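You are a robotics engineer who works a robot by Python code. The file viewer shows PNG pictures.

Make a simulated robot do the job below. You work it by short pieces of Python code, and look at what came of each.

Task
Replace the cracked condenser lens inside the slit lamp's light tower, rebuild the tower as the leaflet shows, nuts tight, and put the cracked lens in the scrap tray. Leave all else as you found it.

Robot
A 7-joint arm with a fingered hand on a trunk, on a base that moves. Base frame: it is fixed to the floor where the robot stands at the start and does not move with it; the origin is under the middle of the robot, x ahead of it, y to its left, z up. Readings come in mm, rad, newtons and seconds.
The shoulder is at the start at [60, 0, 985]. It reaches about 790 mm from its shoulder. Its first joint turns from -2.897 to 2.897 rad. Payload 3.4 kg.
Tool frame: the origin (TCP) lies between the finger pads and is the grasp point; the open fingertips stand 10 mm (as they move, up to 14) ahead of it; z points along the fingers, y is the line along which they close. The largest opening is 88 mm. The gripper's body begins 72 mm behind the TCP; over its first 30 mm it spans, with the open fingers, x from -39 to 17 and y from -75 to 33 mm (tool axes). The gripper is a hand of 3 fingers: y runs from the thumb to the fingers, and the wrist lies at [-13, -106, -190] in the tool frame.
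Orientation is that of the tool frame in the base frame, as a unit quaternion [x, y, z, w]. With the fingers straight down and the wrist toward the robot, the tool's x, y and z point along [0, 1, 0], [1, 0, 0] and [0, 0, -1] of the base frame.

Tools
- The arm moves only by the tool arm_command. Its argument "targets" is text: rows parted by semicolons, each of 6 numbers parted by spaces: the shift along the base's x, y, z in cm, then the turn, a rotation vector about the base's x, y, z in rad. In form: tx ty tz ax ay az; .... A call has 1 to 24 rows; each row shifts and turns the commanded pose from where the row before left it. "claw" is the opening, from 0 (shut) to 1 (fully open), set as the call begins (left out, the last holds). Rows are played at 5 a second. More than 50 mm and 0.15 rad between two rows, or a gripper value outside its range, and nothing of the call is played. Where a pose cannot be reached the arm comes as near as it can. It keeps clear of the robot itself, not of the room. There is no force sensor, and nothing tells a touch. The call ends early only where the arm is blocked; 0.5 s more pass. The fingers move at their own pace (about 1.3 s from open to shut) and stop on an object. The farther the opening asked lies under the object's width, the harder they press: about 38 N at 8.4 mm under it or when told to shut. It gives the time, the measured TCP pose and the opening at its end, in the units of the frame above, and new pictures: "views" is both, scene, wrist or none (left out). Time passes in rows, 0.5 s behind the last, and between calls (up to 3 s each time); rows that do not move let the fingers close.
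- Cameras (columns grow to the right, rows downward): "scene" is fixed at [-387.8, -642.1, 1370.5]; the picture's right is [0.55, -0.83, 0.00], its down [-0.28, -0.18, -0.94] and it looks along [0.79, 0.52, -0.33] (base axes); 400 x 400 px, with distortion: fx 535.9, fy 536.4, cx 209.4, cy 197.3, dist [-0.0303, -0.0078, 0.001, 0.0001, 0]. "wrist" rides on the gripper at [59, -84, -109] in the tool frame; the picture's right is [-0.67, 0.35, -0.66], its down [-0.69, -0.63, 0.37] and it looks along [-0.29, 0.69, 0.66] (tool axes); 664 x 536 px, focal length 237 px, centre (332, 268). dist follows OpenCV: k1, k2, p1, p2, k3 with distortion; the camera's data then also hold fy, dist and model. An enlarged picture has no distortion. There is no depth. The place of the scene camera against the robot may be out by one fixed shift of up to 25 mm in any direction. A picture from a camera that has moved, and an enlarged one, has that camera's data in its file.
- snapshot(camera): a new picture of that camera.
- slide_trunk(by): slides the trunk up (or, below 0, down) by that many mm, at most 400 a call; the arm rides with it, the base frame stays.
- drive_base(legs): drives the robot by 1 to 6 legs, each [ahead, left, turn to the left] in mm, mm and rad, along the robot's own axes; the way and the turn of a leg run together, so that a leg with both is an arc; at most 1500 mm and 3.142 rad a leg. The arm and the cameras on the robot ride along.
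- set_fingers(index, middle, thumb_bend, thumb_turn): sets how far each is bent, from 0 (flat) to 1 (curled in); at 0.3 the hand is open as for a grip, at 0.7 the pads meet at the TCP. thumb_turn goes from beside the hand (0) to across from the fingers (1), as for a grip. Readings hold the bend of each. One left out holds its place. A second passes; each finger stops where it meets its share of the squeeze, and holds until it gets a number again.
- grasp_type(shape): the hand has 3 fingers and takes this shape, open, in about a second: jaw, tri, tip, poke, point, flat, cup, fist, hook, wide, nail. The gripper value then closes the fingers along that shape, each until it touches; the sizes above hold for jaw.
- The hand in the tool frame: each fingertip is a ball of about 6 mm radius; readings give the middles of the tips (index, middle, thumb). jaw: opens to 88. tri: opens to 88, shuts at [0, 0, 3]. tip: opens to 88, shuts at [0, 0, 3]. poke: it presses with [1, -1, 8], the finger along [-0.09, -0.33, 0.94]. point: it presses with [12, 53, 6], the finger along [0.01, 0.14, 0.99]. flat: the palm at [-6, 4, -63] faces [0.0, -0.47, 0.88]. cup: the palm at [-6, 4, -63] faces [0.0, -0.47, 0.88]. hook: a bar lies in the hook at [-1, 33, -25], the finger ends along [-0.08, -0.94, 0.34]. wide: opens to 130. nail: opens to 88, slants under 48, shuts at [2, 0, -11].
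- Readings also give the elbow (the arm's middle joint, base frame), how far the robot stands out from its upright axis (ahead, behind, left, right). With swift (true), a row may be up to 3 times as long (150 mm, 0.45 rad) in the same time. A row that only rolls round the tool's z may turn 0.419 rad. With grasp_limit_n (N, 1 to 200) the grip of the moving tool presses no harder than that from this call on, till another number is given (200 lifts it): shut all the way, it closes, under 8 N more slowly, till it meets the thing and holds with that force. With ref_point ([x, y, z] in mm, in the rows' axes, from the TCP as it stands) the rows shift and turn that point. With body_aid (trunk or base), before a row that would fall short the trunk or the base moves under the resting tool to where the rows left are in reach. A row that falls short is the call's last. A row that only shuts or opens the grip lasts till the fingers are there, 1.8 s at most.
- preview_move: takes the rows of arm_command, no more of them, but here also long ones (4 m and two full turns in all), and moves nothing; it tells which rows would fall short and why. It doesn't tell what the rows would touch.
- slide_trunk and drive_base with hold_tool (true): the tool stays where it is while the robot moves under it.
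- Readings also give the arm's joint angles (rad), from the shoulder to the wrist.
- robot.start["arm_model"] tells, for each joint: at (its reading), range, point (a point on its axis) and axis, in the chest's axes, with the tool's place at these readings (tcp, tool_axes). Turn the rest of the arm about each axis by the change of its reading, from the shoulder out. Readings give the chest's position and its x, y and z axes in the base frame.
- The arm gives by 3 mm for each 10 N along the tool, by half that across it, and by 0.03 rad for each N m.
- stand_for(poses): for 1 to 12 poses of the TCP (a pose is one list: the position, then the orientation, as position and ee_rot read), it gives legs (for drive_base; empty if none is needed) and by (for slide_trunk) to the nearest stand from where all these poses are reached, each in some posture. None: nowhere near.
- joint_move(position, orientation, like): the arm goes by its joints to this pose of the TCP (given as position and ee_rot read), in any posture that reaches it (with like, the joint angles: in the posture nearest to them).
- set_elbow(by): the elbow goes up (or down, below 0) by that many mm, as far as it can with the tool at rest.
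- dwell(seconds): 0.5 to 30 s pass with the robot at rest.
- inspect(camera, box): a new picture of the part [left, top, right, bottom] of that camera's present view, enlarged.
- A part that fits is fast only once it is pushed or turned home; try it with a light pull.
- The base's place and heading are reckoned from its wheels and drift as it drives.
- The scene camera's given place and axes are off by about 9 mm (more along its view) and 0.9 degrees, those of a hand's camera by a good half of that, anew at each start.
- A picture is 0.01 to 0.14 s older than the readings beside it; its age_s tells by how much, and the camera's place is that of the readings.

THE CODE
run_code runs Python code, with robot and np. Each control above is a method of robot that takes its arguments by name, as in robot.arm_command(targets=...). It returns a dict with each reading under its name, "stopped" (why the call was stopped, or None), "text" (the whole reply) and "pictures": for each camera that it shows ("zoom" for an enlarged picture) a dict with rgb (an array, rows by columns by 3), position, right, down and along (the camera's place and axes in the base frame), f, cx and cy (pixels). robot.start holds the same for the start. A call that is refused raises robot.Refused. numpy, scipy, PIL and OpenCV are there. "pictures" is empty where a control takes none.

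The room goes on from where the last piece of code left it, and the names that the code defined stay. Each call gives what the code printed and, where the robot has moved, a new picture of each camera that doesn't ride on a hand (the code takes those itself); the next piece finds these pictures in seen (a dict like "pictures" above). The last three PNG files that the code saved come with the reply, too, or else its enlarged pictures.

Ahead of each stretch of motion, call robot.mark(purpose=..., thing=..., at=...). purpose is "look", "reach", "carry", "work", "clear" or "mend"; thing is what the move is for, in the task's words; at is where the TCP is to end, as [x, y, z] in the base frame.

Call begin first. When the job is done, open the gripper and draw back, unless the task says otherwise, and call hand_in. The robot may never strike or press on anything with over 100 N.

Request:
begin()

```text
The code runs in /workdir/runs/start0.
time_s: 0.0
position: [268.7, -277.9, 1077.0]
ee_rot: [0.707, 0.707, -0.001, 0.0]
gripper_width: 87.2
shape: jaw
bend: [0.3, 0.3, 0.3, 0.97]
fingertips: [[5.9, 49.5, 2.8], [-8.8, 49.3, 3.3], [0.2, -49.9, 1.5]]
joint angles: [0.939, -0.145, -0.257, 1.761, 0.581, 1.306, -1.292]
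elbow: [50.3, -3.1, 1248.1]
trunk travel left (down, up): [-458.0, 132.0]
robot x, y, heading: [0.3, -3.0, 0.0]
stands out: [333.0, 245.0, 239.0, 335.0]
chest position: [-0.4, 0.8, 984.7]
chest axes: [[1.0, 0.0, 0.0008], [0.0, 1.0, -0.0002], [-0.0008, 0.0002, 1.0]]
at 0 s; pictures: scene
```

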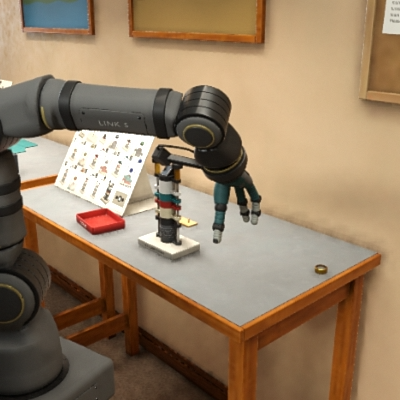

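```python
import numpy as np, json
from PIL import Image
print({k:v for k,v in robot.start.items() if k not in('pictures','text')})
def save(p,name,scale=1):
    im=Image.fromarray(p['rgb'])
    if scale!=1: im=im.resize((int(im.width*scale),int(im.height*scale)),Image.LANCZOS)
    im.save(name)
def info(p): return {k:v for k,v in p.items() if k!='rgb'}
r=robot.inspect(camera='scene',box=[45,120,165,230]); p=r['pictures']['zoom']; save(p,'a.png'); print(info(p),p['rgb'].shape)
r=robot.inspect(camera='scene',box=[115,145,235,265]); p=r['pictures']['zoom']; save(p,'b.png'); print(info(p))
r=robot.snapshot(camera='wrist'); p=r['pictures']['wrist']; save(p,'c.png'); print(info(p))
```

```text
{'stopped': None, 'time_s': 0.0, 'position': [268.7, -277.9, 1077.0], 'ee_rot': [0.707, 0.707, -0.001, 0.0], 'gripper_width': 87.2, 'shape': 'jaw', 'bend': [0.3, 0.3, 0.3, 0.97], 'fingertips': [[5.9, 49.5, 2.8], [-8.8, 49.3, 3.3], [0.2, -49.9, 1.5]], 'joint angles': [0.939, -0.145, -0.257, 1.761, 0.581, 1.306, -1.292], 'elbow': [50.3, -3.1, 1248.1], 'trunk travel left (down, up)': [-458.0, 132.0], 'robot x, y, heading': [0.3, -3.0, 0.0], 'stands out': [333.0, 245.0, 239.0, 335.0], 'chest position': [-0.4, 0.8, 984.7], 'chest axes': [[1.0, 0.0, 0.0008], [0.0, 1.0, -0.0002], [-0.0008, 0.0002, 1.0]], 'arm_model': {'at': [0.93969, -0.14521, -0.25604, 1.76051, 0.58119, 1.30586, -1.29172], 'range': [[-2.86234, 2.86234], [-1.46608, 2.05949], [-2.56563, 2.56563], [0.03491, 2.56563], [-2.86234, 2.86234], [-2.00713, 2.00713], [-3.00197, 3.00197]], 'point': [[60.6, -0.2, -153.2], [60.8, -0.2, 0.3], [54.1, 8.9, 77.6], [51.1, -1.4, 262.7], [87.3, -95.7, 292.0], [165.5, -291.6, 281.5], [207.5, -291.6, 225.6]], 'axis': [[-0.0008, 0.0002, -1.0], [0.8074, 0.5901, -0.0005], [-0.0846, 0.1166, 0.9896], [0.9289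, 0.3685, 0.036], [0.3699, -0.9277, -0.0495], [0.7681, 0.2754, 0.578], [0.6013, 0.0002, -0.799]], 'slides': [False, False, False, False, False, False, False], 'tcp': [271.2, -278.9, 91.7], 'tool_axes': [[0.0, 1.0, 0.0002], [1.0, 0.0, -0.0007], [-0.0007, 0.0002, -1.0]]}}
{'position': array([-387.8, -642.1, 1370.5]), 'right': array([ 0.5536, -0.8328,  0.    ]), 'down': array([-0.2751, -0.1829, -0.9439]), 'along': array([ 0.786 ,  0.5226, -0.3304]), 'f': 1777.2, 'cx': 547.2, 'cy': 274.3, 'age_s': 0.104} (400, 400, 3)
{'position': array([-387.8, -642.1, 1370.5]), 'right': array([ 0.5536, -0.8328,  0.    ]), 'down': array([-0.2751, -0.1829, -0.9439]), 'along': array([ 0.786 ,  0.5226, -0.3304]), 'f': 1783.5, 'cx': 314.6, 'cy': 174.3, 'age_s': 0.104}
{'position': array([ 185.4, -218.3, 1183.7]), 'right': array([ 0.3481, -0.6699,  0.6557]), 'down': array([-0.6282, -0.6859, -0.3672]), 'along': array([ 0.6958, -0.2841, -0.6597]), 'f': 236.7, 'cx': 332.0, 'cy': 268.0, 'age_s': 0.105}
at 0 s; pictures: a.png, b.png, c.png
```

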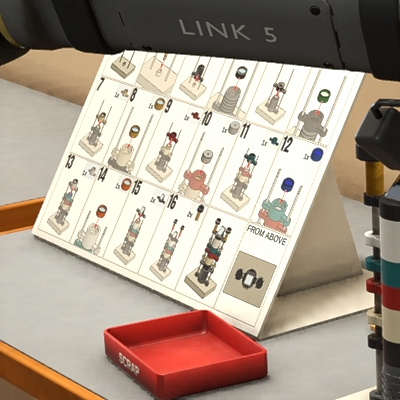

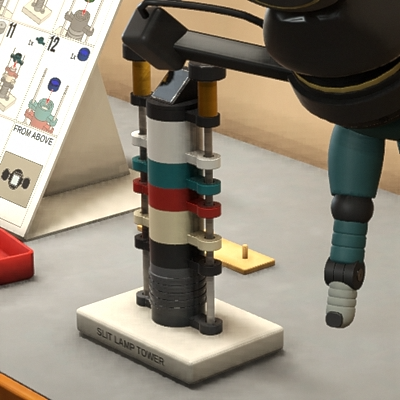

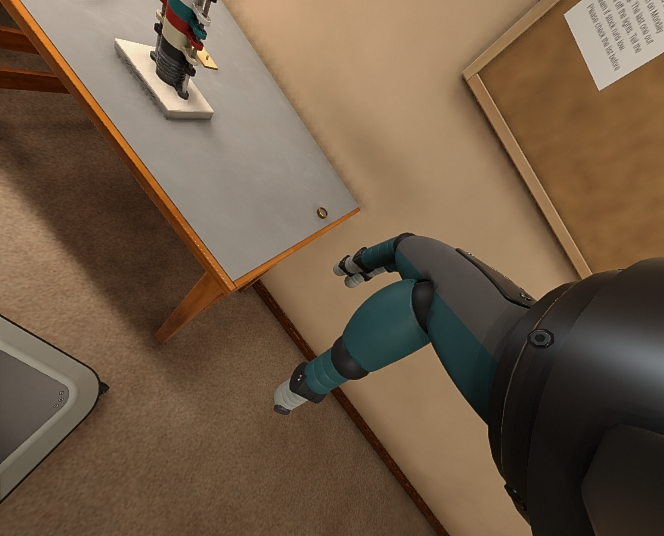

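```python
def zoom(cam,box,name,scale=2):
    r=robot.inspect(camera=cam,box=box); p=r['pictures']['zoom']; save(p,name,scale); return p
p1=zoom('scene',[50,125,116,191],'a.png',2.4)
p2=zoom('scene',[92,125,158,191],'b.png',2.4)
p3=zoom('scene',[72,155,138,221],'c.png',2.4)
```

```text
at 0 s; pictures: a.png, b.png, c.png
```

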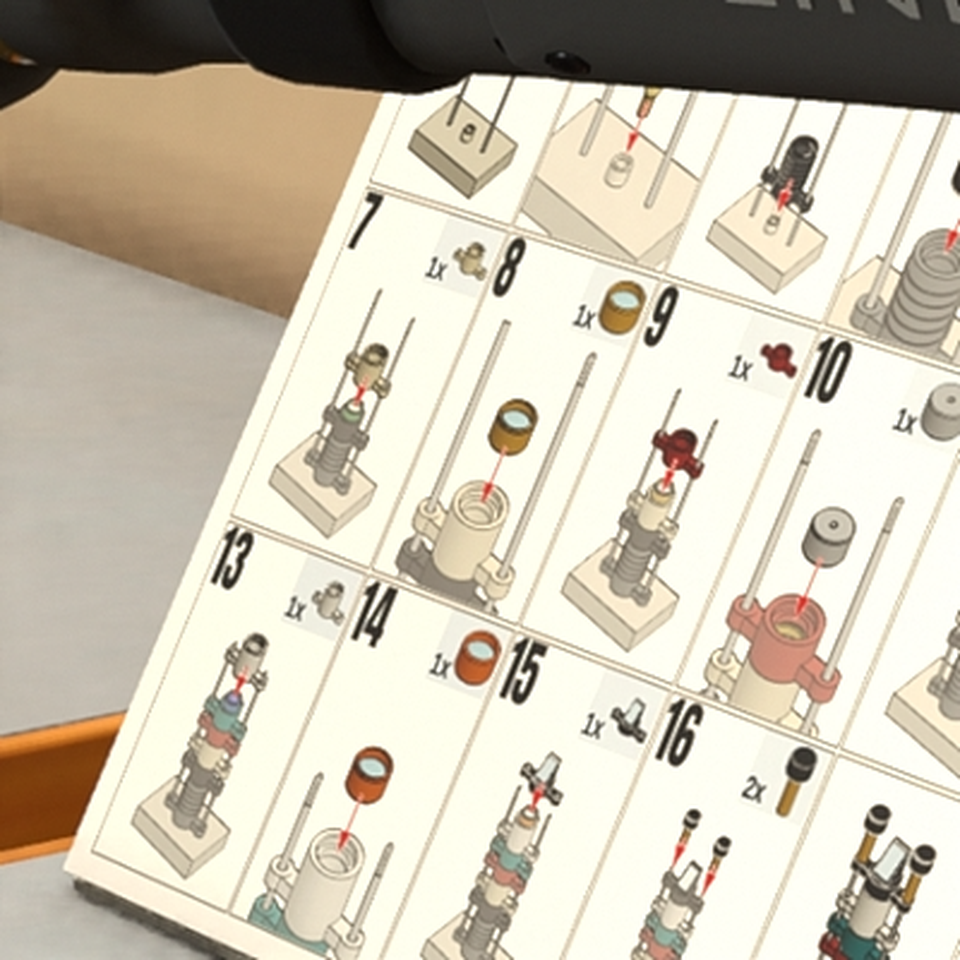

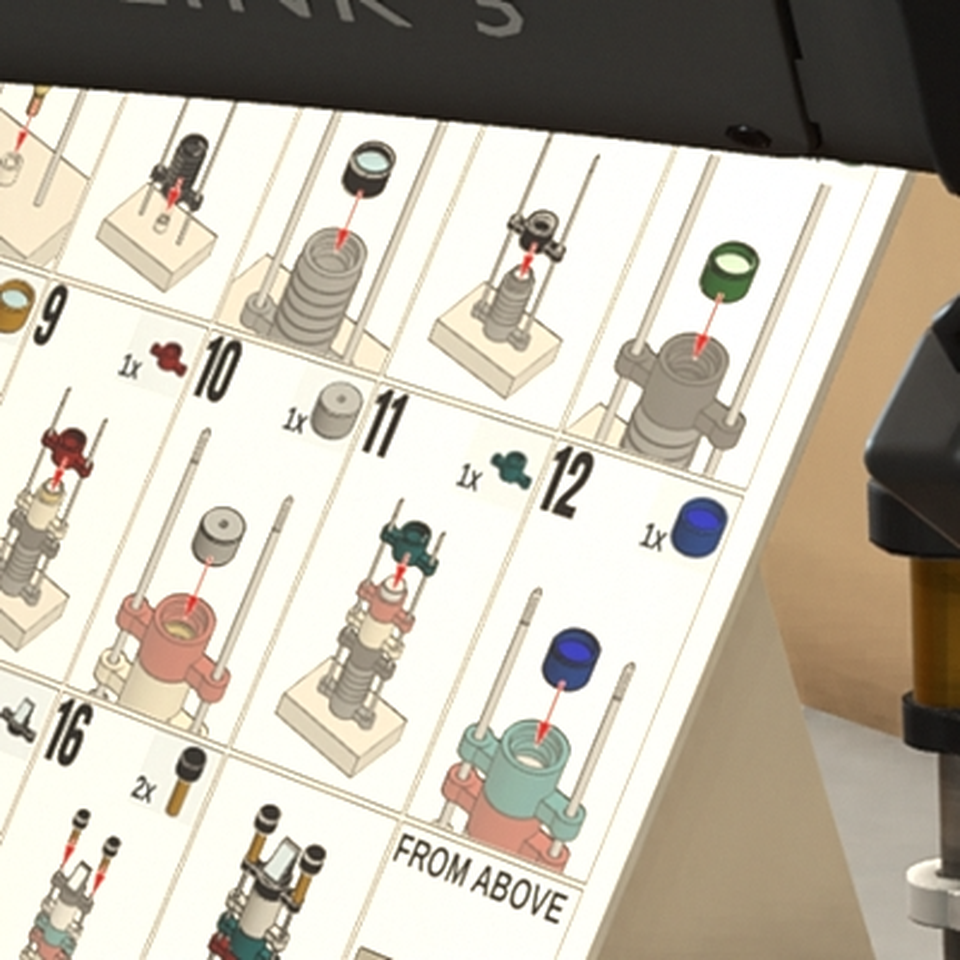

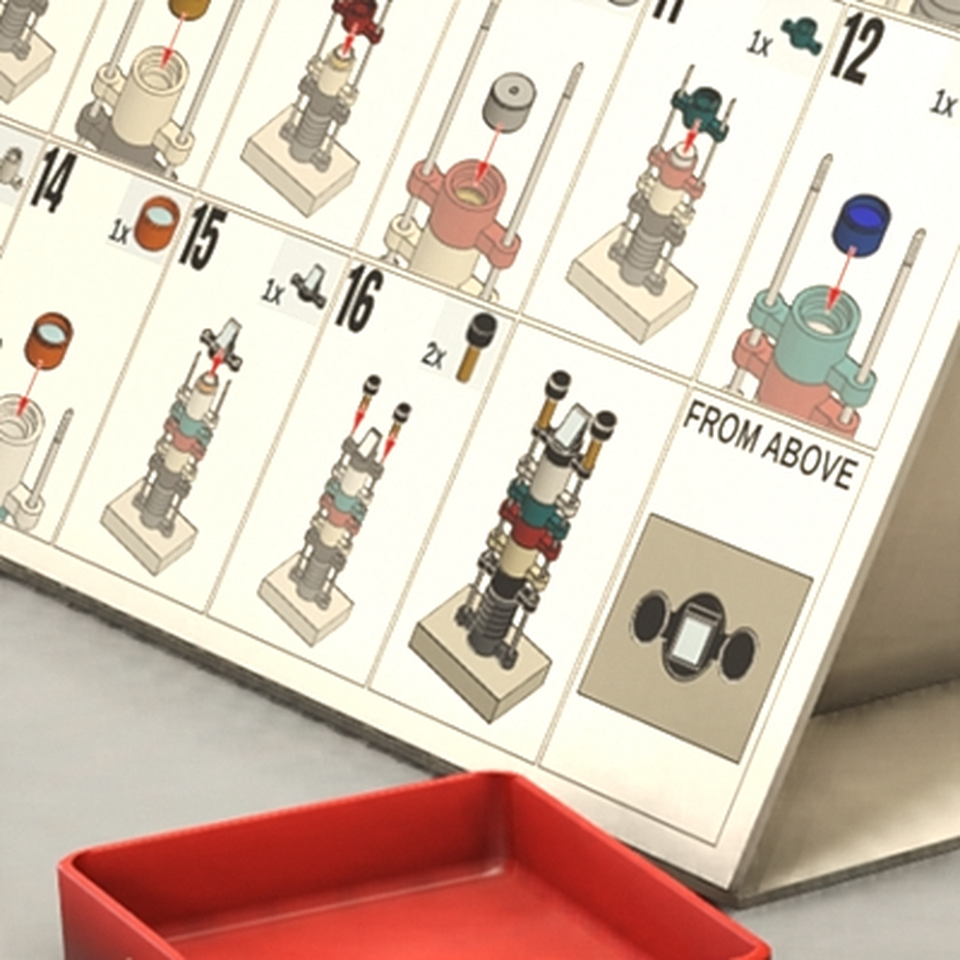

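```python
p4=zoom('scene',[135,145,201,211],'a.png',2.4)
p5=zoom('scene',[135,195,201,261],'b.png',2.4)
p6=zoom('scene',[290,240,356,306],'c.png',2.4)
```

```text
at 0 s; pictures: a.png, b.png, c.png
```

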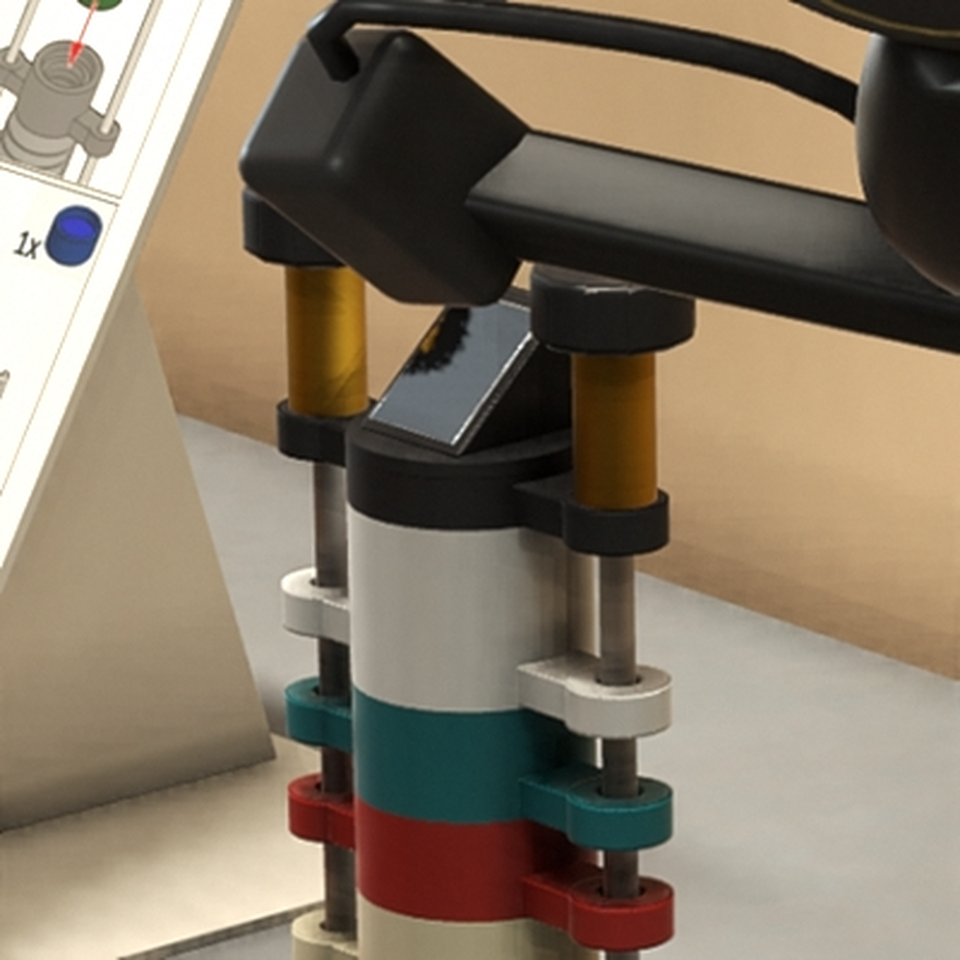

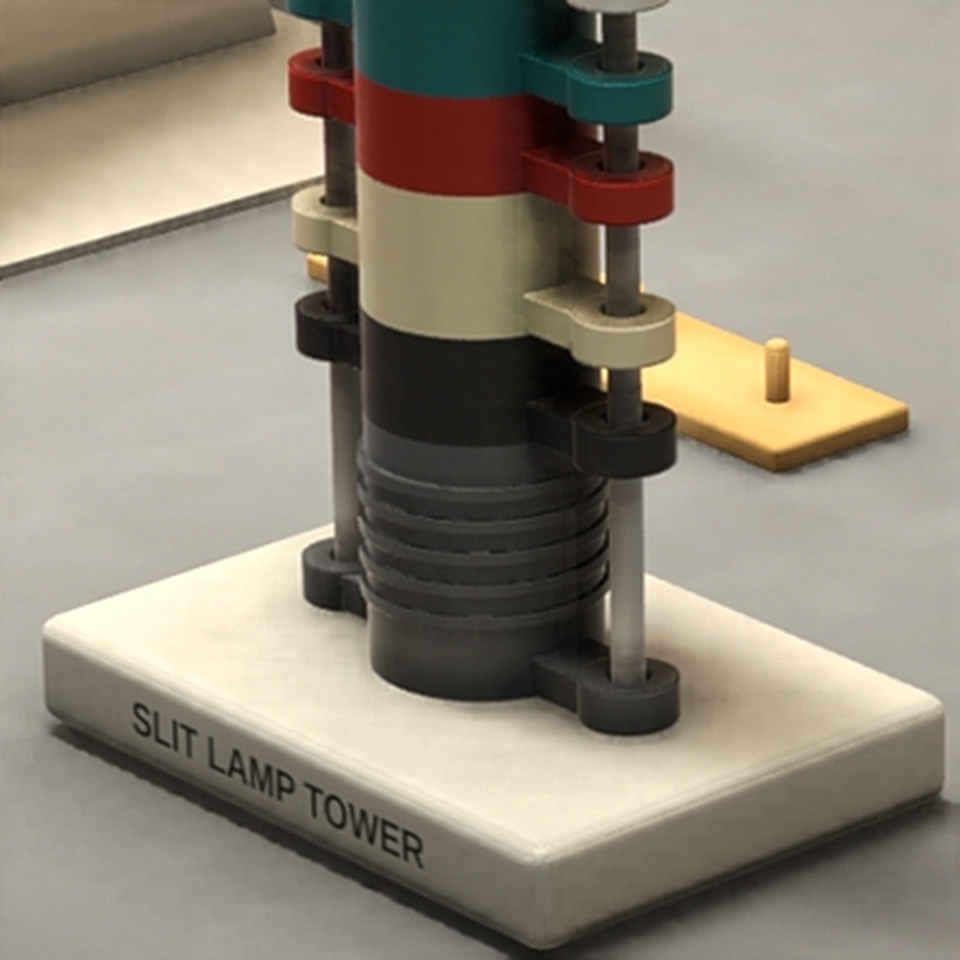

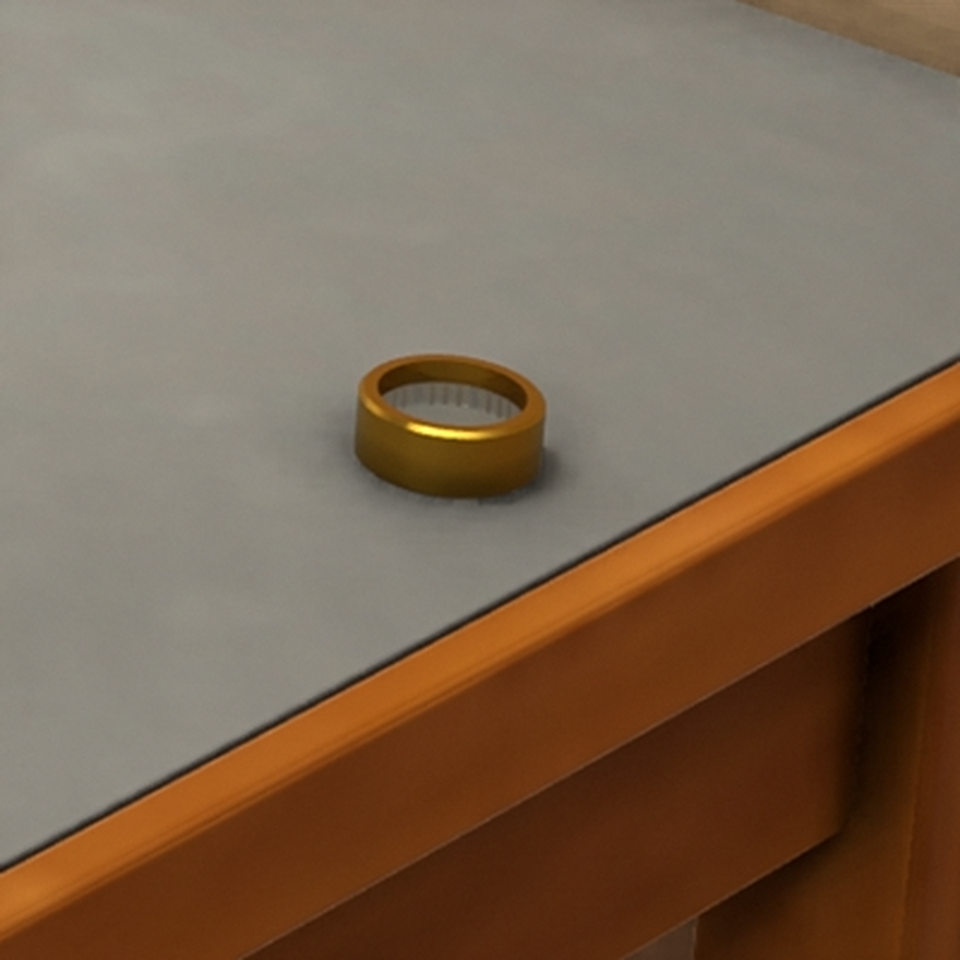

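```python
w1=zoom('wrist',[105,0,235,130],'a.png',1.6); print(w1['rgb'].shape, info(w1))
w2=zoom('wrist',[270,160,381,271],'b.png',1.6); print(w2['rgb'].shape, info(w2))
for p in (p4,p5,p6): print(info(p))
s0=robot.snapshot(camera='scene')['pictures']['scene']; save(s0,'c.png',2.4); print(info(s0))
```

```text
(536, 664, 3) {'position': array([ 185.4, -218.3, 1183.7]), 'right': array([ 0.3481, -0.6699,  0.6557]), 'down': array([-0.6282, -0.6859, -0.3672]), 'along': array([ 0.6958, -0.2841, -0.6597]), 'f': 976.1, 'cx': 999.9, 'cy': 1105.0, 'age_s': 0.105}
(536, 664, 3) {'position': array([ 185.4, -218.3, 1183.7]), 'right': array([ 0.3481, -0.6699,  0.6557]), 'down': array([-0.6282, -0.6859, -0.3672]), 'along': array([ 0.6958, -0.2841, -0.6597]), 'f': 1143.2, 'cx': 363.4, 'cy': 521.5, 'age_s': 0.105}
{'position': array([-387.8, -642.1, 1370.5]), 'right': array([ 0.5536, -0.8328,  0.    ]), 'down': array([-0.2751, -0.1829, -0.9439]), 'along': array([ 0.786 ,  0.5226, -0.3304]), 'f': 3243.1, 'cx': 450.7, 'cy': 316.6, 'age_s': 0.104}
{'position': array([-387.8, -642.1, 1370.5]), 'right': array([ 0.5536, -0.8328,  0.    ]), 'down': array([-0.2751, -0.1829, -0.9439]), 'along': array([ 0.786 ,  0.5226, -0.3304]), 'f': 3243.1, 'cx': 450.7, 'cy': 14.2, 'age_s': 0.104}
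{'position': array([-387.8, -642.1, 1370.5]), 'right': array([ 0.5536, -0.8328,  0.    ]), 'down': array([-0.2751, -0.1829, -0.9439]), 'along': array([ 0.786 ,  0.5226, -0.3304]), 'f': 3230.6, 'cx': -486.4, 'cy': -257.0, 'age_s': 0.104}
{'position': array([-387.8, -642.1, 1370.5]), 'right': array([ 0.5536, -0.8328,  0.    ]), 'down': array([-0.2751, -0.1829, -0.9439]), 'along': array([ 0.786 ,  0.5226, -0.3304]), 'f': 535.9, 'cx': 209.4, 'cy': 197.3, 'fy': 536.4, 'dist': array([-0.0303, -0.0078,  0.001 ,  0.0001,  0.    ]), 'model': 'radial', 'age_s': 0.104}
at 0 s; pictures: a.png, b.png, c.png
```

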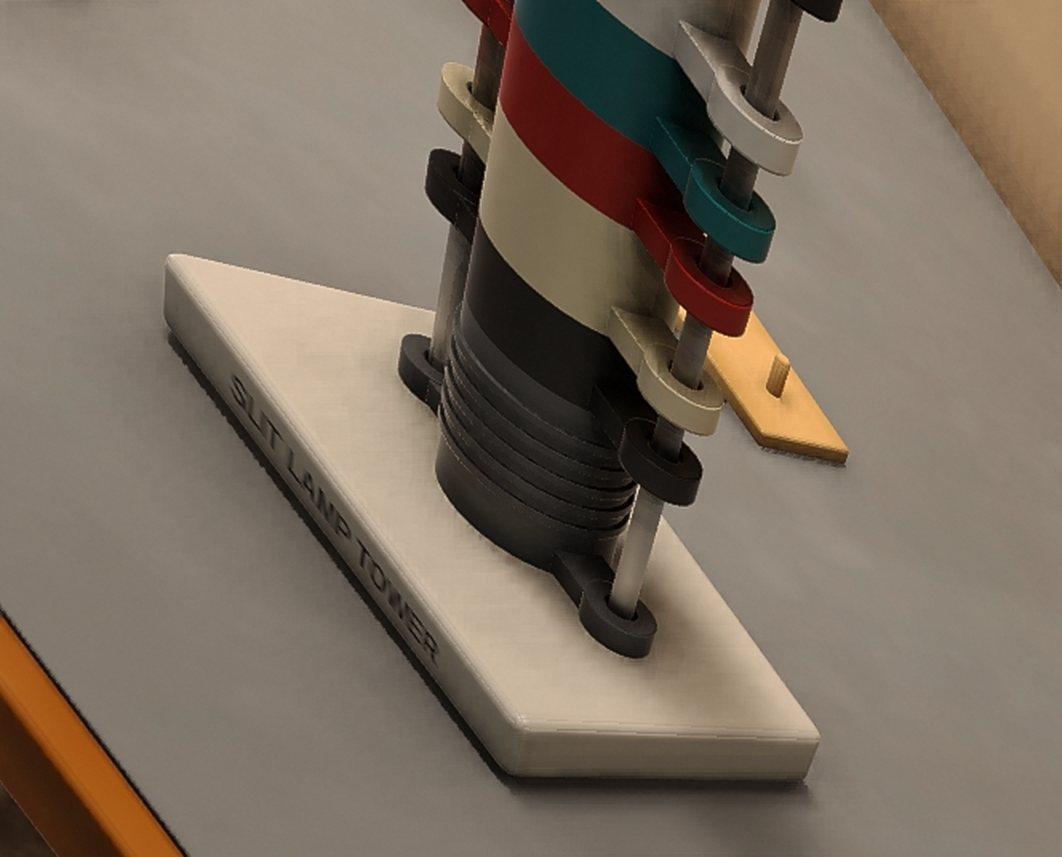

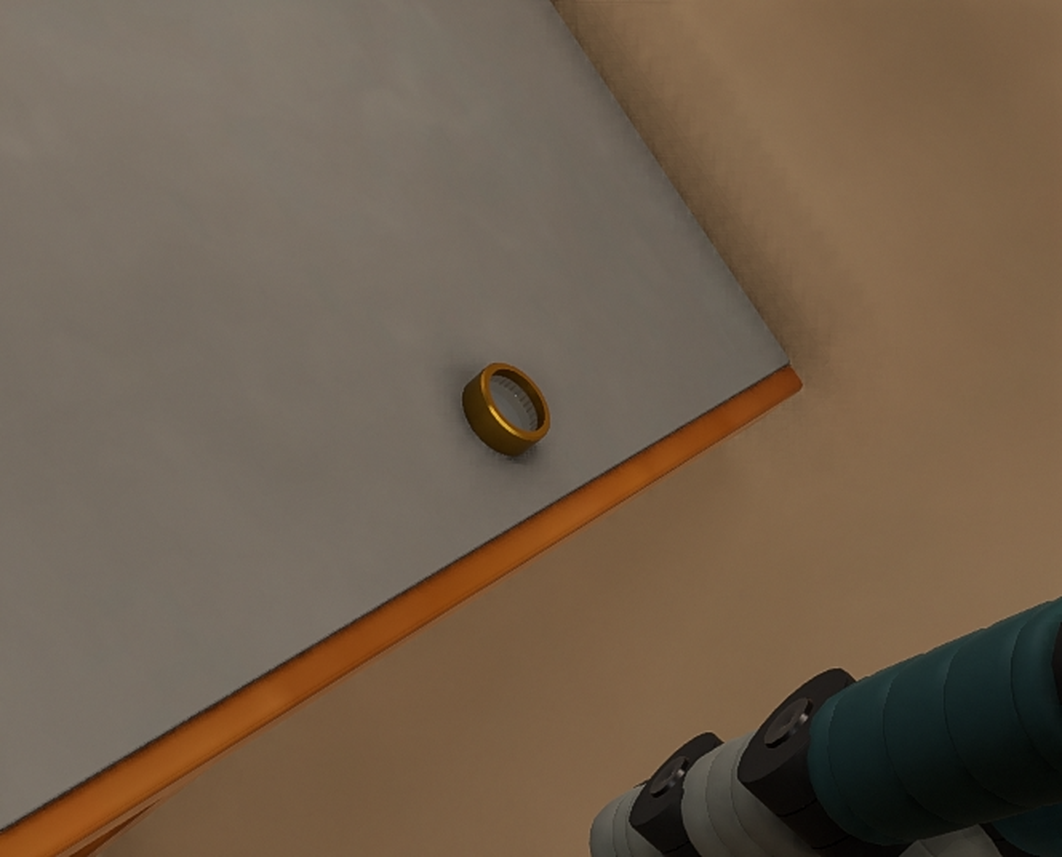

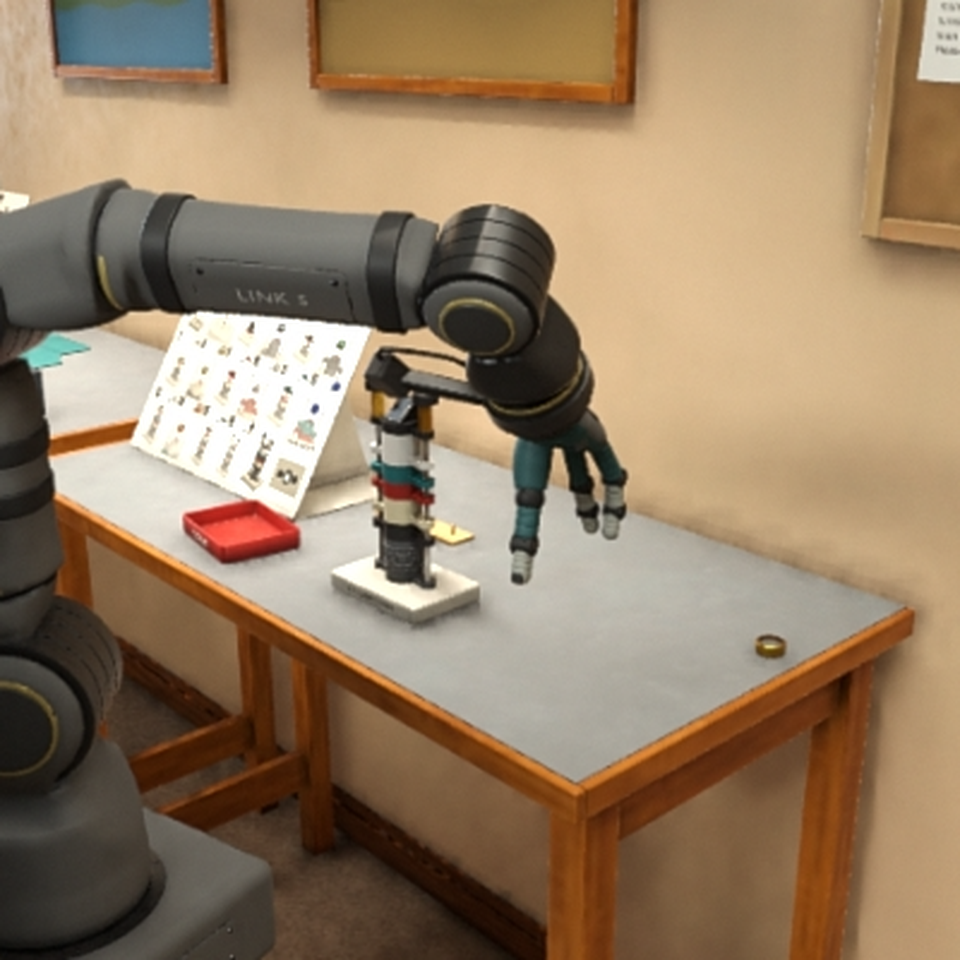

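```python
import cv2
from scipy.spatial.transform import Rotation as Rot
def ray(p,u,v,s=1):
    u=u/s; v=v/s
    if 'dist' in p:
        K=np.array([[p['f'],0,p['cx']],[0,p.get('fy',p['f']),p['cy']],[0,0,1]])
        x,y=cv2.undistortPoints(np.array([[[u,v]]],float),K,np.array(p['dist']))[0,0]
    else:
        x=(u-p['cx'])/p['f']; y=(v-p['cy'])/p['f']
    d=np.array(p['right'])*x+np.array(p['down'])*y+np.array(p['along'])
    return np.array(p['position'],float), d/np.linalg.norm(d)
def tri(*rays):
    A=np.zeros((3,3));b=np.zeros(3)
    for o,d in rays:
        M=np.eye(3)-np.outer(d,d);A+=M;b+=M@o
    X=np.linalg.solve(A,b)
    return X.round(1),[round(float(np.linalg.norm(np.cross(X-o,d))),1) for o,d in rays]
def onz(r,z):
    o,d=r; return (o+d*(z-o[2])/d[2]).round(1)
def proj(p,X,s=1):
    d=np.array(X,float)-p['position']; z=d@p['along']
    return np.array([p['cx']+p['f']*(d@p['right'])/z,p['cy']+p['f']*(d@p['down'])/z])*s
pts={'FL top':((45,625),(170,257)),'FR top':((540,857),(520,722)),'BR top':((942,700),(818,733)),
 'R rod foot':((629,678),(622,612)),'L rod foot':((346,560),(440,358)),'peg top':((778,342),(782,358)),'plate corner':((908,410),(848,452)),
 'R rod at teal':((621,65),(734,196))}
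for k,(a,b) in pts.items(): print(k,tri(ray(p5,*a,2.4),ray(w1,*b,1.6)))
print('lens top',tri(ray(p6,452,392,2.4),ray(w2,515,401,1.6)))
print('table corner',tri(ray(s0,907,607,2.4),ray(w2,790,364,1.6)))
```

```text
FL top (array([605.1, 226.8, 794.1]), [16.3, 16.3])
FR top (array([532. ,  55.1, 828. ]), [16.9, 16.9])
BR top (array([582.4,  12.5, 853.1]), [16.7, 16.7])
R rod foot (array([568.3,  63.4, 846.2]), [17.5, 17.5])
L rod foot (array([625.3, 169.4, 817.9]), [17.7, 17.7])
peg top (array([671.4, 108.5, 866.9]), [17.7, 17.7])
plate corner (array([675. ,  83.8, 859.4]), [17.6, 17.6])
R rod at teal (array([526.5,  33.4, 975.1]), [16.3, 16.3])
lens top (array([ 628.5, -267. ,  851.6]), [12.3, 12.3])
table corner (array([ 788.3, -341.2,  841.7]), [11.0, 11.0])
at 0 s; pictures: none, as the robot has not moved
```

```python
p7=zoom('scene',[203,190,269,256],'a.png',2.4)
w3=zoom('wrist',[255,230,395,430],'b.png',1.6)
p8=zoom('scene',[160,120,290,250],'c.png',2.4)
R0=Rot.from_quat(robot.start['ee_rot']); P0=np.array(robot.start['position'])
for t in robot.start['fingertips']:
    X=P0+R0.apply(t); print(X.round(1),proj(p7,X,2.4).round(0),proj(w3,X,1.6).round(0))
print(R0.inv().apply(w3['position']-P0), R0.inv().apply(np.array([w3['right'],w3['down'],w3['along']])))
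```

```text
[ 318.2 -272.  1074.1] [853. 271.] [620. 127.]
[ 318.  -286.7 1073.6] [973. 302.] [670. 185.]
[ 218.8 -277.7 1075.6] [422. 563.] [384. 705.]
[  59.44910448  -83.45089552 -106.66626465] [[-0.67082712  0.34717288 -0.65524353]
 [-0.68537931 -0.62767931  0.36905796]
 [-0.28316732  0.69673268  0.65911636]]
at 0 s; pictures: a.png, b.png, c.png
```

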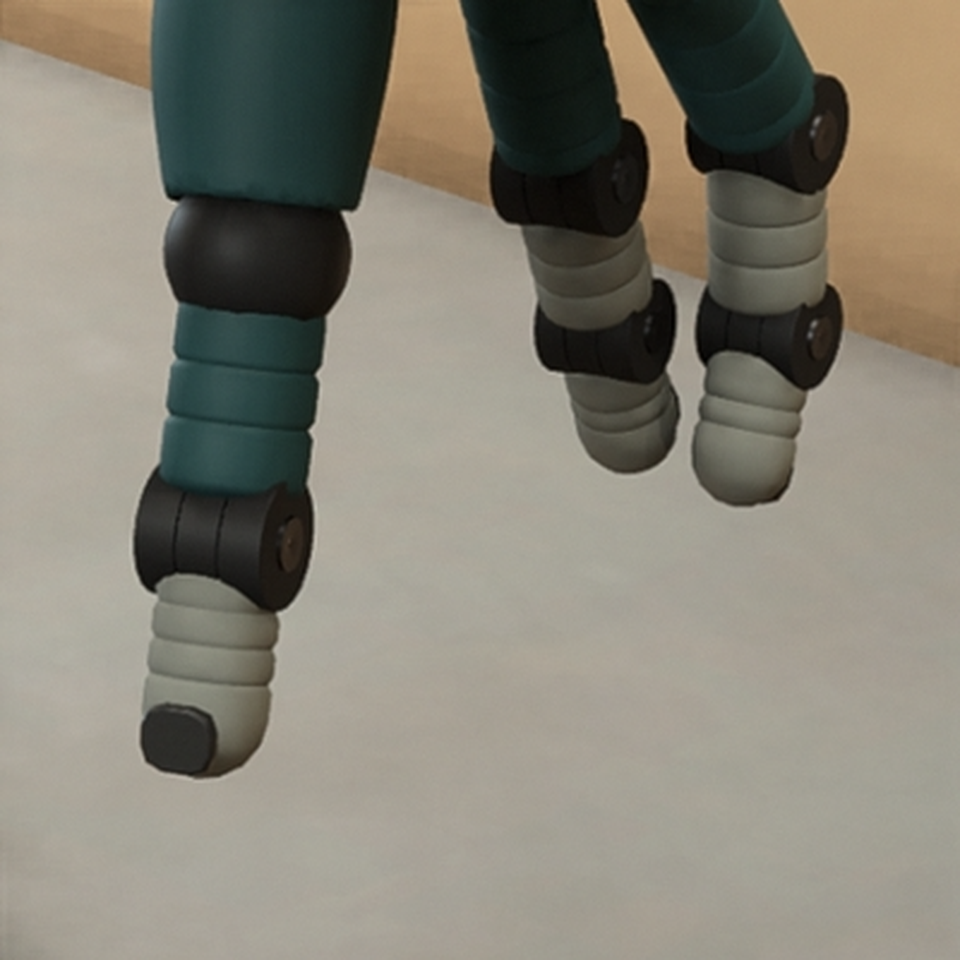

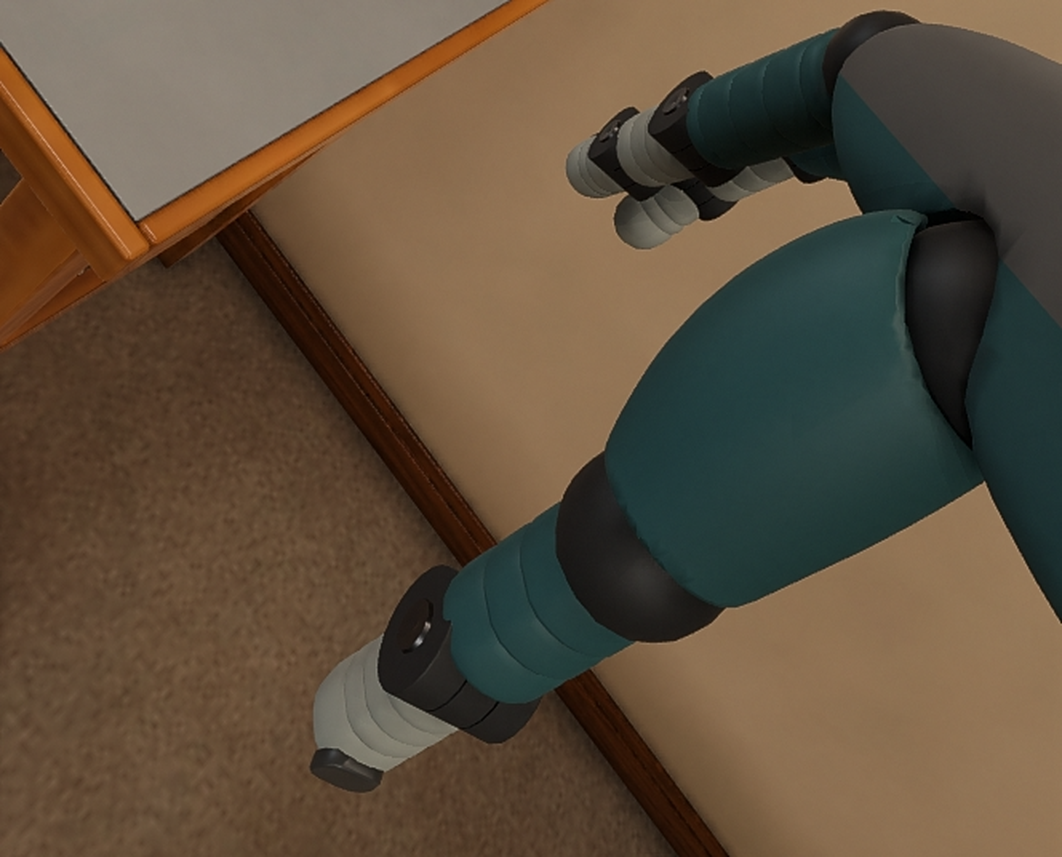

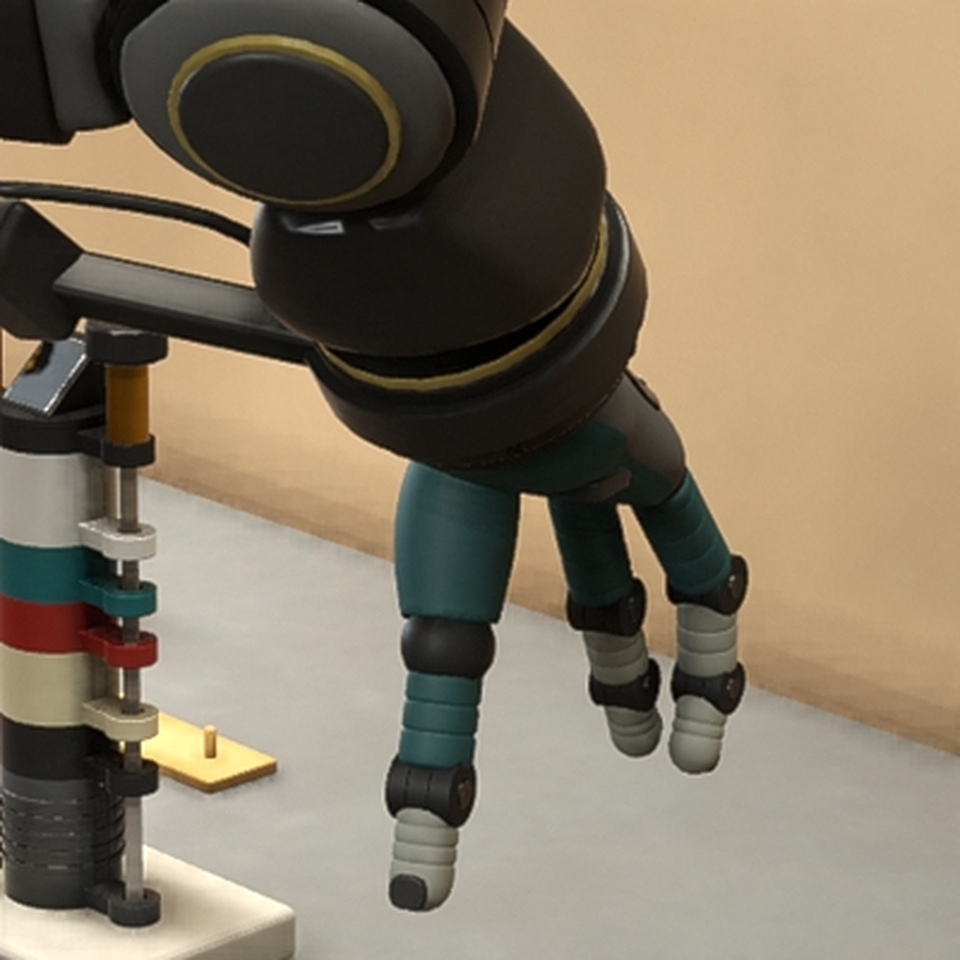

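```python
from scipy.optimize import least_squares
# observation store: (picture, u, v (native px of that picture), point name, sigma px)
def camframe(p):
    return np.array(p['position'],float), np.array([p['right'],p['down'],p['along']],float)
def is_scene(p): return abs(p['position'][0]+387.8)<0.01 and abs(p['position'][2]-1370.5)<0.01
CAL={'s':np.zeros(6),'w':np.zeros(6)}
def corr(p,cal=None):
    cal=cal or CAL
    d=cal['s'] if is_scene(p) else cal['w']
    o,M=camframe(p)
    o2=o+M.T@d[:3]; M2=Rot.from_rotvec(d[3:]).as_matrix()@M
    return o2,M2
def cproj(p,X,s=1,cal=None):
    o,M=corr(p,cal); c=(np.array(X,float)-o)@M.T
    x=c[...,0]/c[...,2]; y=c[...,1]/c[...,2]
    if 'dist' in p:
        k1,k2,p1_,p2_,k3=p['dist']; r2=x*x+y*y; g=1+k1*r2+k2*r2*r2
        x,y=x*g+2*p1_*x*y+p2_*(r2+2*x*x), y*g+p1_*(r2+2*y*y)+2*p2_*x*y
    return np.stack([p['cx']+p['f']*x,p['cy']+p.get('fy',p['f'])*y],-1)*s
def cray(p,u,v,s=1):
    o,M=corr(p); q=dict(p); q['position']=o; q['right'],q['down'],q['along']=M
    return ray(q,u,v,s)
OBS=[]
def ob(p,s,name,u,v,sig=2): OBS.append((p,u/s,v/s,name,sig/s))
for k,(a,b) in pts.items(): ob(p5,2.4,k,*a,5); ob(w1,1.6,k,*b,4)
ob(p6,2.4,'lens top',452,392,3); ob(w2,1.6,'lens top',515,401,2)
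ob(s0,2.4,'tc1',907,607,2); ob(w2,1.6,'tc1',790,364,3)
ob(s0,2.4,'tc0',578,783,2); ob(w3,1.6,'tc0',137,221,3)
KNOWN={}
for n,t,a,b in zip(['i0','m0','t0'],robot.start['fingertips'],[(628,422),(743,455),(206,715)],[(595,168),(642,220),(360,722)]):
    KNOWN[n]=P0+R0.apply(t); ob(p7,2.4,n,*a,10); ob(w3,1.6,n,*b,8)
def BA(extra=None,verbose=True):
    names=sorted({o[3] for o in OBS}-set(KNOWN))
    X0=[]
    for n in names:
        rs=[cray(o[0],o[1],o[2]) for o in OBS if o[3]==n]
        X0.append(tri(*rs)[0] if len(rs)>1 else onz(rs[0],850))
    x0=np.r_[CAL['s'],CAL['w'],np.ravel(X0)]
    def unpack(x):
        P=dict(KNOWN); P.update({n:x[12+3*i:15+3*i] for i,n in enumerate(names)})
        return {'s':x[:6],'w':x[6:12]},P
    def res(x):
        cal,P=unpack(x); r=[]
        for p,u,v,n,sg in OBS: r+=list((cproj(p,P[n],1,cal)-[u,v])/sg)
        r+=list(x[:3]/15)+list(x[3:6]/0.012)+list(x[6:9]/4)+list(x[9:12]/0.008)
        if extra: r+=list(extra(P))
        return np.array(r)
    sol=least_squares(res,x0,x_scale='jac')
    cal,P=unpack(sol.x); CAL.update(cal)
    cov=np.linalg.pinv(sol.jac.T@sol.jac); sd=np.sqrt(np.diag(cov))
    if verbose:
        print('cost',sol.cost,'s',cal['s'].round(4),'w',cal['w'].round(4))
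        for i,n in enumerate(names): print(n,P[n].round(1),sd[12+3*i:15+3*i].round(1))
    return P,sol
def extra(P):
    return [(P['FL top'][2]-P['FR top'][2])/0.7,(P['BR top'][2]-P['FR top'][2])/0.7,(P['R rod foot'][2]-P['L rod foot'][2])/0.7,
      (P['R rod foot'][0]-P['R rod at teal'][0])/0.5,(P['R rod foot'][1]-P['R rod at teal'][1])/0.5,(P['tc0'][2]-P['tc1'][2])/1,
      ((P['FL top']-P['FR top'])@(P['BR top']-P['FR top']))/150/1]
P,sol=BA(extra)
```

```text
cost 7.891651933755366 s [ 9.19480e+00 -1.11714e+01 -1.04635e+01 -6.10000e-03 -1.63000e-02
  3.10000e-03] w [ 4.2214e+00 -5.0065e+00 -6.7805e+00 -6.6000e-03  4.0000e-04 -3.1000e-03]
BR top [631.2  26.7 843.4] [7.7 5.6 5.8]
FL top [570.7 174.6 843.4] [7.1 7.9 5.8]
FR top [542.3  46.3 843.3] [6.4 5.7 5.7]
L rod foot [611.  139.4 850.8] [8.8 8.2 6.5]
R rod at teal [594.   65.7 961.5] [8.3 6.8 4.8]
R rod foot [594.1  65.6 851. ] [8.3 6.8 6.4]
lens top [ 687.2 -271.3  836.6] [6.7 2.7 4.5]
peg top [763.8 153.6 838.9] [17.6 12.5 10.1]
plate corner [776.9 131.7 825.4] [16.4 11.2  9.6]
tc0 [ 386.2 -230.4  824.8] [3.  1.9 4.6]
tc1 [ 865.6 -351.6  824.7] [10.1  3.7  4.7]
at 0 s; pictures: none, as the robot has not moved
```

```python
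def at_axis(p,u,v,s,xy,rad=0):
    # point of the ray at the horizontal range of the vertical line xy (minus rad)
    o,d=cray(p,u,v,s); h=np.array(xy)-o[:2]; dh=np.linalg.norm(d[:2])
    t=(h@d[:2]/dh-rad)/dh
    X=o+d*t; lat=np.cross(d[:2]/dh,-h)
    return X.round(1), round(float(lat),1)
RR=(594.1,65.6); LR=(611,139.4); C=(602.5,102.5)
for n,u,v in [('knob top',613,272),('knob L edge',531,305),('knob R edge',696,310),('sleeve L',574,420),('sleeve R',657,420),('cap ear top',617,498),('rod L',599,600),('rod R',636,600),('white ear top',620,682),('ear R',672,700),('teal ear top',621,793),('red ear top',622,893)]:
    print(n,at_axis(p4,u,v,2.4,RR))
print('knob bottom front',at_axis(p4,613,355,2.4,RR,12), 'knob top front',at_axis(p4,613,292,2.4,RR,12))
for n,u,v in [('cap top',470,475),('cap/white',470,530),('white/teal',470,712),('teal/red',474,823),('red/cream',476,921)]:
    print(n,at_axis(p4,u,v,2.4,C,20))
print('L edge',at_axis(p4,350,600,2.4,C),'R edge',at_axis(p4,593,600,2.4,C))
for n,u,v in [('red/cream',476,195),('cream/black',480,338),('black/rib',483,447),('bottom',488,700)]:
    print(n,at_axis(p5,u,v,2.4,C,20))
print('mirror top',at_axis(p4,520,290,2.4,C,-5))
ZT=824.5
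for n,u,v in [('tray FL',62,862),('tray BL',500,773),('tray BR',768,950)]: print(n,onz(cray(p3,u,v,2.4),ZT+22))
print('tray bottom near',onz(cray(s0,224,562,2.4),ZT),'right',onz(cray(s0,299,546,2.4),ZT))
print('leaflet FR',onz(cray(s0,295,519,2.4),ZT),'FL',onz(cray(s0,131,446,2.4),ZT),'back R',onz(cray(p5,330,180,2.4),ZT))
print('peg plate L',onz(cray(p5,310,275,2.4),ZT),'near',onz(cray(p5,777,470,2.4),ZT),'right',onz(cray(p5,908,430,2.4),ZT))
print('base corner robot',onz(cray(s0,270,878,2.4),300))
AM=robot.start['arm_model']
print(robot.stand_for.__doc__)
```

```text
knob top (array([ 593.7,   66.1, 1050.4]), 0.7)
knob L edge (array([ 585.7,   76.8, 1045. ]), 13.9)
knob R edge (array([ 601.5,   55.3, 1044. ]), -12.7)
sleeve L (array([ 589.8,   71.4, 1025.6]), 7.3)
sleeve R (array([ 597.7,   60.6, 1025.4]), -6.2)
cap ear top (array([ 593.8,   65.9, 1012.2]), 0.4)
rod L (array([592. ,  68.5, 994.8]), 3.6)
rod R (array([595.6,  63.6, 994.7]), -2.5)
white ear top (array([593.9,  65.8, 980.6]), 0.3)
ear R (array([598.9,  58.9, 977.4]), -8.2)
teal ear top (array([593.9,  65.9, 961.3]), 0.3)
red ear top (array([593.9,  65.9, 943.7]), 0.4)
knob bottom front (array([ 583.9,   59.2, 1039.9]), 0.8) knob top front (array([ 584. ,   59.1, 1050.4]), 0.7)
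cap top (array([ 586.6,   90.4, 1013.8]), 0.0)
cap/white (array([ 586.5,   90.5, 1004.4]), 0.2)
white/teal (array([586.2,  90.9, 972.8]), 0.7)
teal/red (array([586.4,  90.7, 953.3]), 0.4)
red/cream (array([586.4,  90.7, 936. ]), 0.4)
L edge (array([589.9, 118.5, 986.3]), 20.4) R edge (array([614.5,  86.3, 985.6]), -20.2)
red/cream (array([586.4,  90.7, 936. ]), 0.4)
cream/black (array([586.5,  90.5, 910.4]), 0.1)
black/rib (array([586.6,  90.3, 890.6]), -0.0)
bottom (array([586.7,  90.3, 844. ]), -0.1)
mirror top (array([ 611.8,   98.5, 1038.2]), -8.8)
tray FL [597.4 423.3 846.5]
tray BL [682.1 387.9 846.5]
tray BR [638.4 278.7 846.5]
tray bottom near [557.3 319.6 824.5] right [639.7 281.8 824.5]
leaflet FR [702.5 343.4 824.5] FL [791.1 730.5 824.5] back R [818.8 306.4 824.5]
peg plate L [772.  275.  824.5] near [739.  136.5 824.5] right [769.9 127.2 824.5]
base corner robot [678.3 398.4 300. ]
None
at 0 s; pictures: none, as the robot has not moved
```

```python
AP=np.array(AM['point']); AA=np.array(AM['axis']); AA/=np.linalg.norm(AA,axis=1)[:,None]; Q0=np.array(AM['at']); QR=np.array(AM['range'])
T0=np.array(AM['tcp']); RT0=np.array(AM['tool_axes']).T
def fk(q):
    R=np.eye(3); t=np.zeros(3); J=[]; pts_=[]
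    for i in range(7):
        a=R@AA[i]; p=R@AP[i]+t; J.append((a,p))
        Ri=Rot.from_rotvec(AA[i]*(q[i]-Q0[i])).as_matrix()
        t=t+R@(AP[i]-Ri@AP[i]); R=R@Ri
    X=R@T0+t
    Jm=np.array([np.r_[np.cross(a,X-p),a*200] for a,p in J]).T
    return X,R@RT0,Jm,J
def ik(X,Rm,q,it=60):
    q=np.array(q,float)
    for k in range(it):
        x,r,Jm,_=fk(q); e=np.r_[X-x,Rot.from_matrix(Rm@r.T).as_rotvec()*200]
        if np.linalg.norm(e)<0.3: return q,True
        free=np.ones(7,bool)
        for _ in range(3):
            Jf=Jm*free; dq=Jf.T@np.linalg.solve(Jf@Jf.T+25*np.eye(6),e)
            hit=((q+dq<QR[:,0]+.03)|(q+dq>QR[:,1]-.03))&free
            if not hit.any(): break
            free&=~hit
        q=np.clip(q+dq*min(1,0.3/max(1e-9,abs(dq).max())),QR[:,0]+.03,QR[:,1]-.03)
    return q,False
def Rdown(yaw): return Rot.from_euler('z',yaw).as_matrix()@np.array([[0,1,0],[1,0,0],[0,0,-1.]])
for D in (340,380,420,460):
  for sh in (985,1050,1110):
    X=np.array([60+D,0,1048-sh]); q,ok=ik(X,Rdown(0),[0,0.3,0,1.3,0,1.0,0],200)
    out=[]
    for sg in (1,-1):
        qq=q.copy(); y=0
        while abs(y)<4:
            q2,ok2=ik(X,Rdown(y+sg*.1),qq)
            if not ok2: break
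            y+=sg*.1; qq=q2
        out.append(round(y,1))
    print(D,sh,ok,q.round(2),out)
w0=robot.snapshot(camera='wrist')['pictures']['wrist']
print(tri(cray(s0,270,878,2.4),cray(w0,85,385)), onz(cray(w0,103,385),250), onz(cray(s0,270,878,2.4),780))
```

```text
340 985 True [ 0.02 -0.44 -0.02  2.11  0.02  0.82 -0.06] [2.4, -2.4]
340 1050 False [-0.07  0.29 -0.14  1.3   0.06  1.38 -0.1 ] [0, 0]
340 1110 False [-0.06  0.45 -0.14  1.3   0.09  1.31 -0.13] [0, 0]
380 985 True [ 0.02 -0.28 -0.02  1.98  0.03  0.79 -0.06] [2.2, -2.2]
380 1050 True [ 0.02 -0.25 -0.02  2.16  0.04  0.58 -0.07] [2.6, -2.6]
380 1110 False [-0.06  0.47 -0.14  1.3   0.1   1.21 -0.12] [0, 0]
420 985 True [ 0.03 -0.13 -0.01  1.84  0.03  0.78 -0.05] [2.0, -2.1]
420 1050 True [ 0.03 -0.09 -0.01  2.01  0.04  0.57 -0.07] [2.3, -2.4]
420 1110 True [ 0.03 -0.01 -0.01  2.13  0.06  0.38 -0.09] [2.7, -2.8]
460 985 True [ 0.03  0.03 -0.01  1.68  0.03  0.79 -0.05] [1.8, -1.9]
460 1050 True [ 0.03  0.06 -0.01  1.85  0.04  0.59 -0.06] [2.1, -2.2]
460 1110 True [ 0.03  0.13 -0.    1.97  0.05  0.4  -0.08] [2.3, -2.4]
(array([ 163.6, -167.2,  851.4]), [41.2, 41.2]) [ 221.  -195.3  250. ] [206.4 -67.1 780. ]
at 0 s; pictures: none, as the robot has not moved
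```

```python
robot.mark(purpose='reach',thing='right nut of the light tower',at=[594,66,1048])
r=robot.slide_trunk(by=105); print(r['text'])
r=robot.drive_base(legs=[[120,112,0]]); print(r['text'])
S=r
wA=robot.snapshot(camera='wrist')['pictures']['wrist']; save(wA,'a.png',1.5)
```

```text
time_s: 1.8
position: [269.2, -278.0, 1179.6]
ee_rot: [0.707, 0.707, 0.0, 0.001]
gripper_width: 87.3
shape: jaw
bend: [0.3, 0.3, 0.3, 0.97]
fingertips: [[5.9, 49.5, 2.8], [-8.8, 49.3, 3.3], [0.2, -49.9, 1.5]]
joint angles: [0.942, -0.147, -0.253, 1.763, 0.583, 1.306, -1.293]
elbow: [54.7, 2.0, 1353.7]
trunk travel left (down, up): [-563.0, 27.0]
robot x, y, heading: [0.3, -3.0, 0.0]
stands out: [333.0, 245.0, 239.0, 334.0]
chest position: [0.2, 0.5, 1088.7]
chest axes: [[1.0, 0.0, 0.0007], [0.0, 1.0, -0.0002], [-0.0007, 0.0002, 1.0]]
time_s: 3.6
position: [387.9, -164.2, 1180.4]
ee_rot: [0.707, 0.707, 0.0, 0.001]
gripper_width: 87.3
shape: jaw
bend: [0.3, 0.3, 0.3, 0.97]
fingertips: [[5.9, 49.5, 2.8], [-8.8, 49.3, 3.3], [0.2, -49.9, 1.5]]
joint angles: [0.942, -0.147, -0.253, 1.759, 0.581, 1.307, -1.292]
elbow: [168.7, 112.9, 1348.2]
trunk travel left (down, up): [-562.0, 28.0]
robot x, y, heading: [119.2, 109.8, -0.002]
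stands out: [334.0, 252.0, 258.0, 334.0]
chest position: [117.8, 113.4, 1089.2]
chest axes: [[1.0, 0.0005, 0.0006], [-0.0005, 1.0, -0.0003], [-0.0006, 0.0003, 1.0]]
at 4 s; pictures: scene, a.png
```

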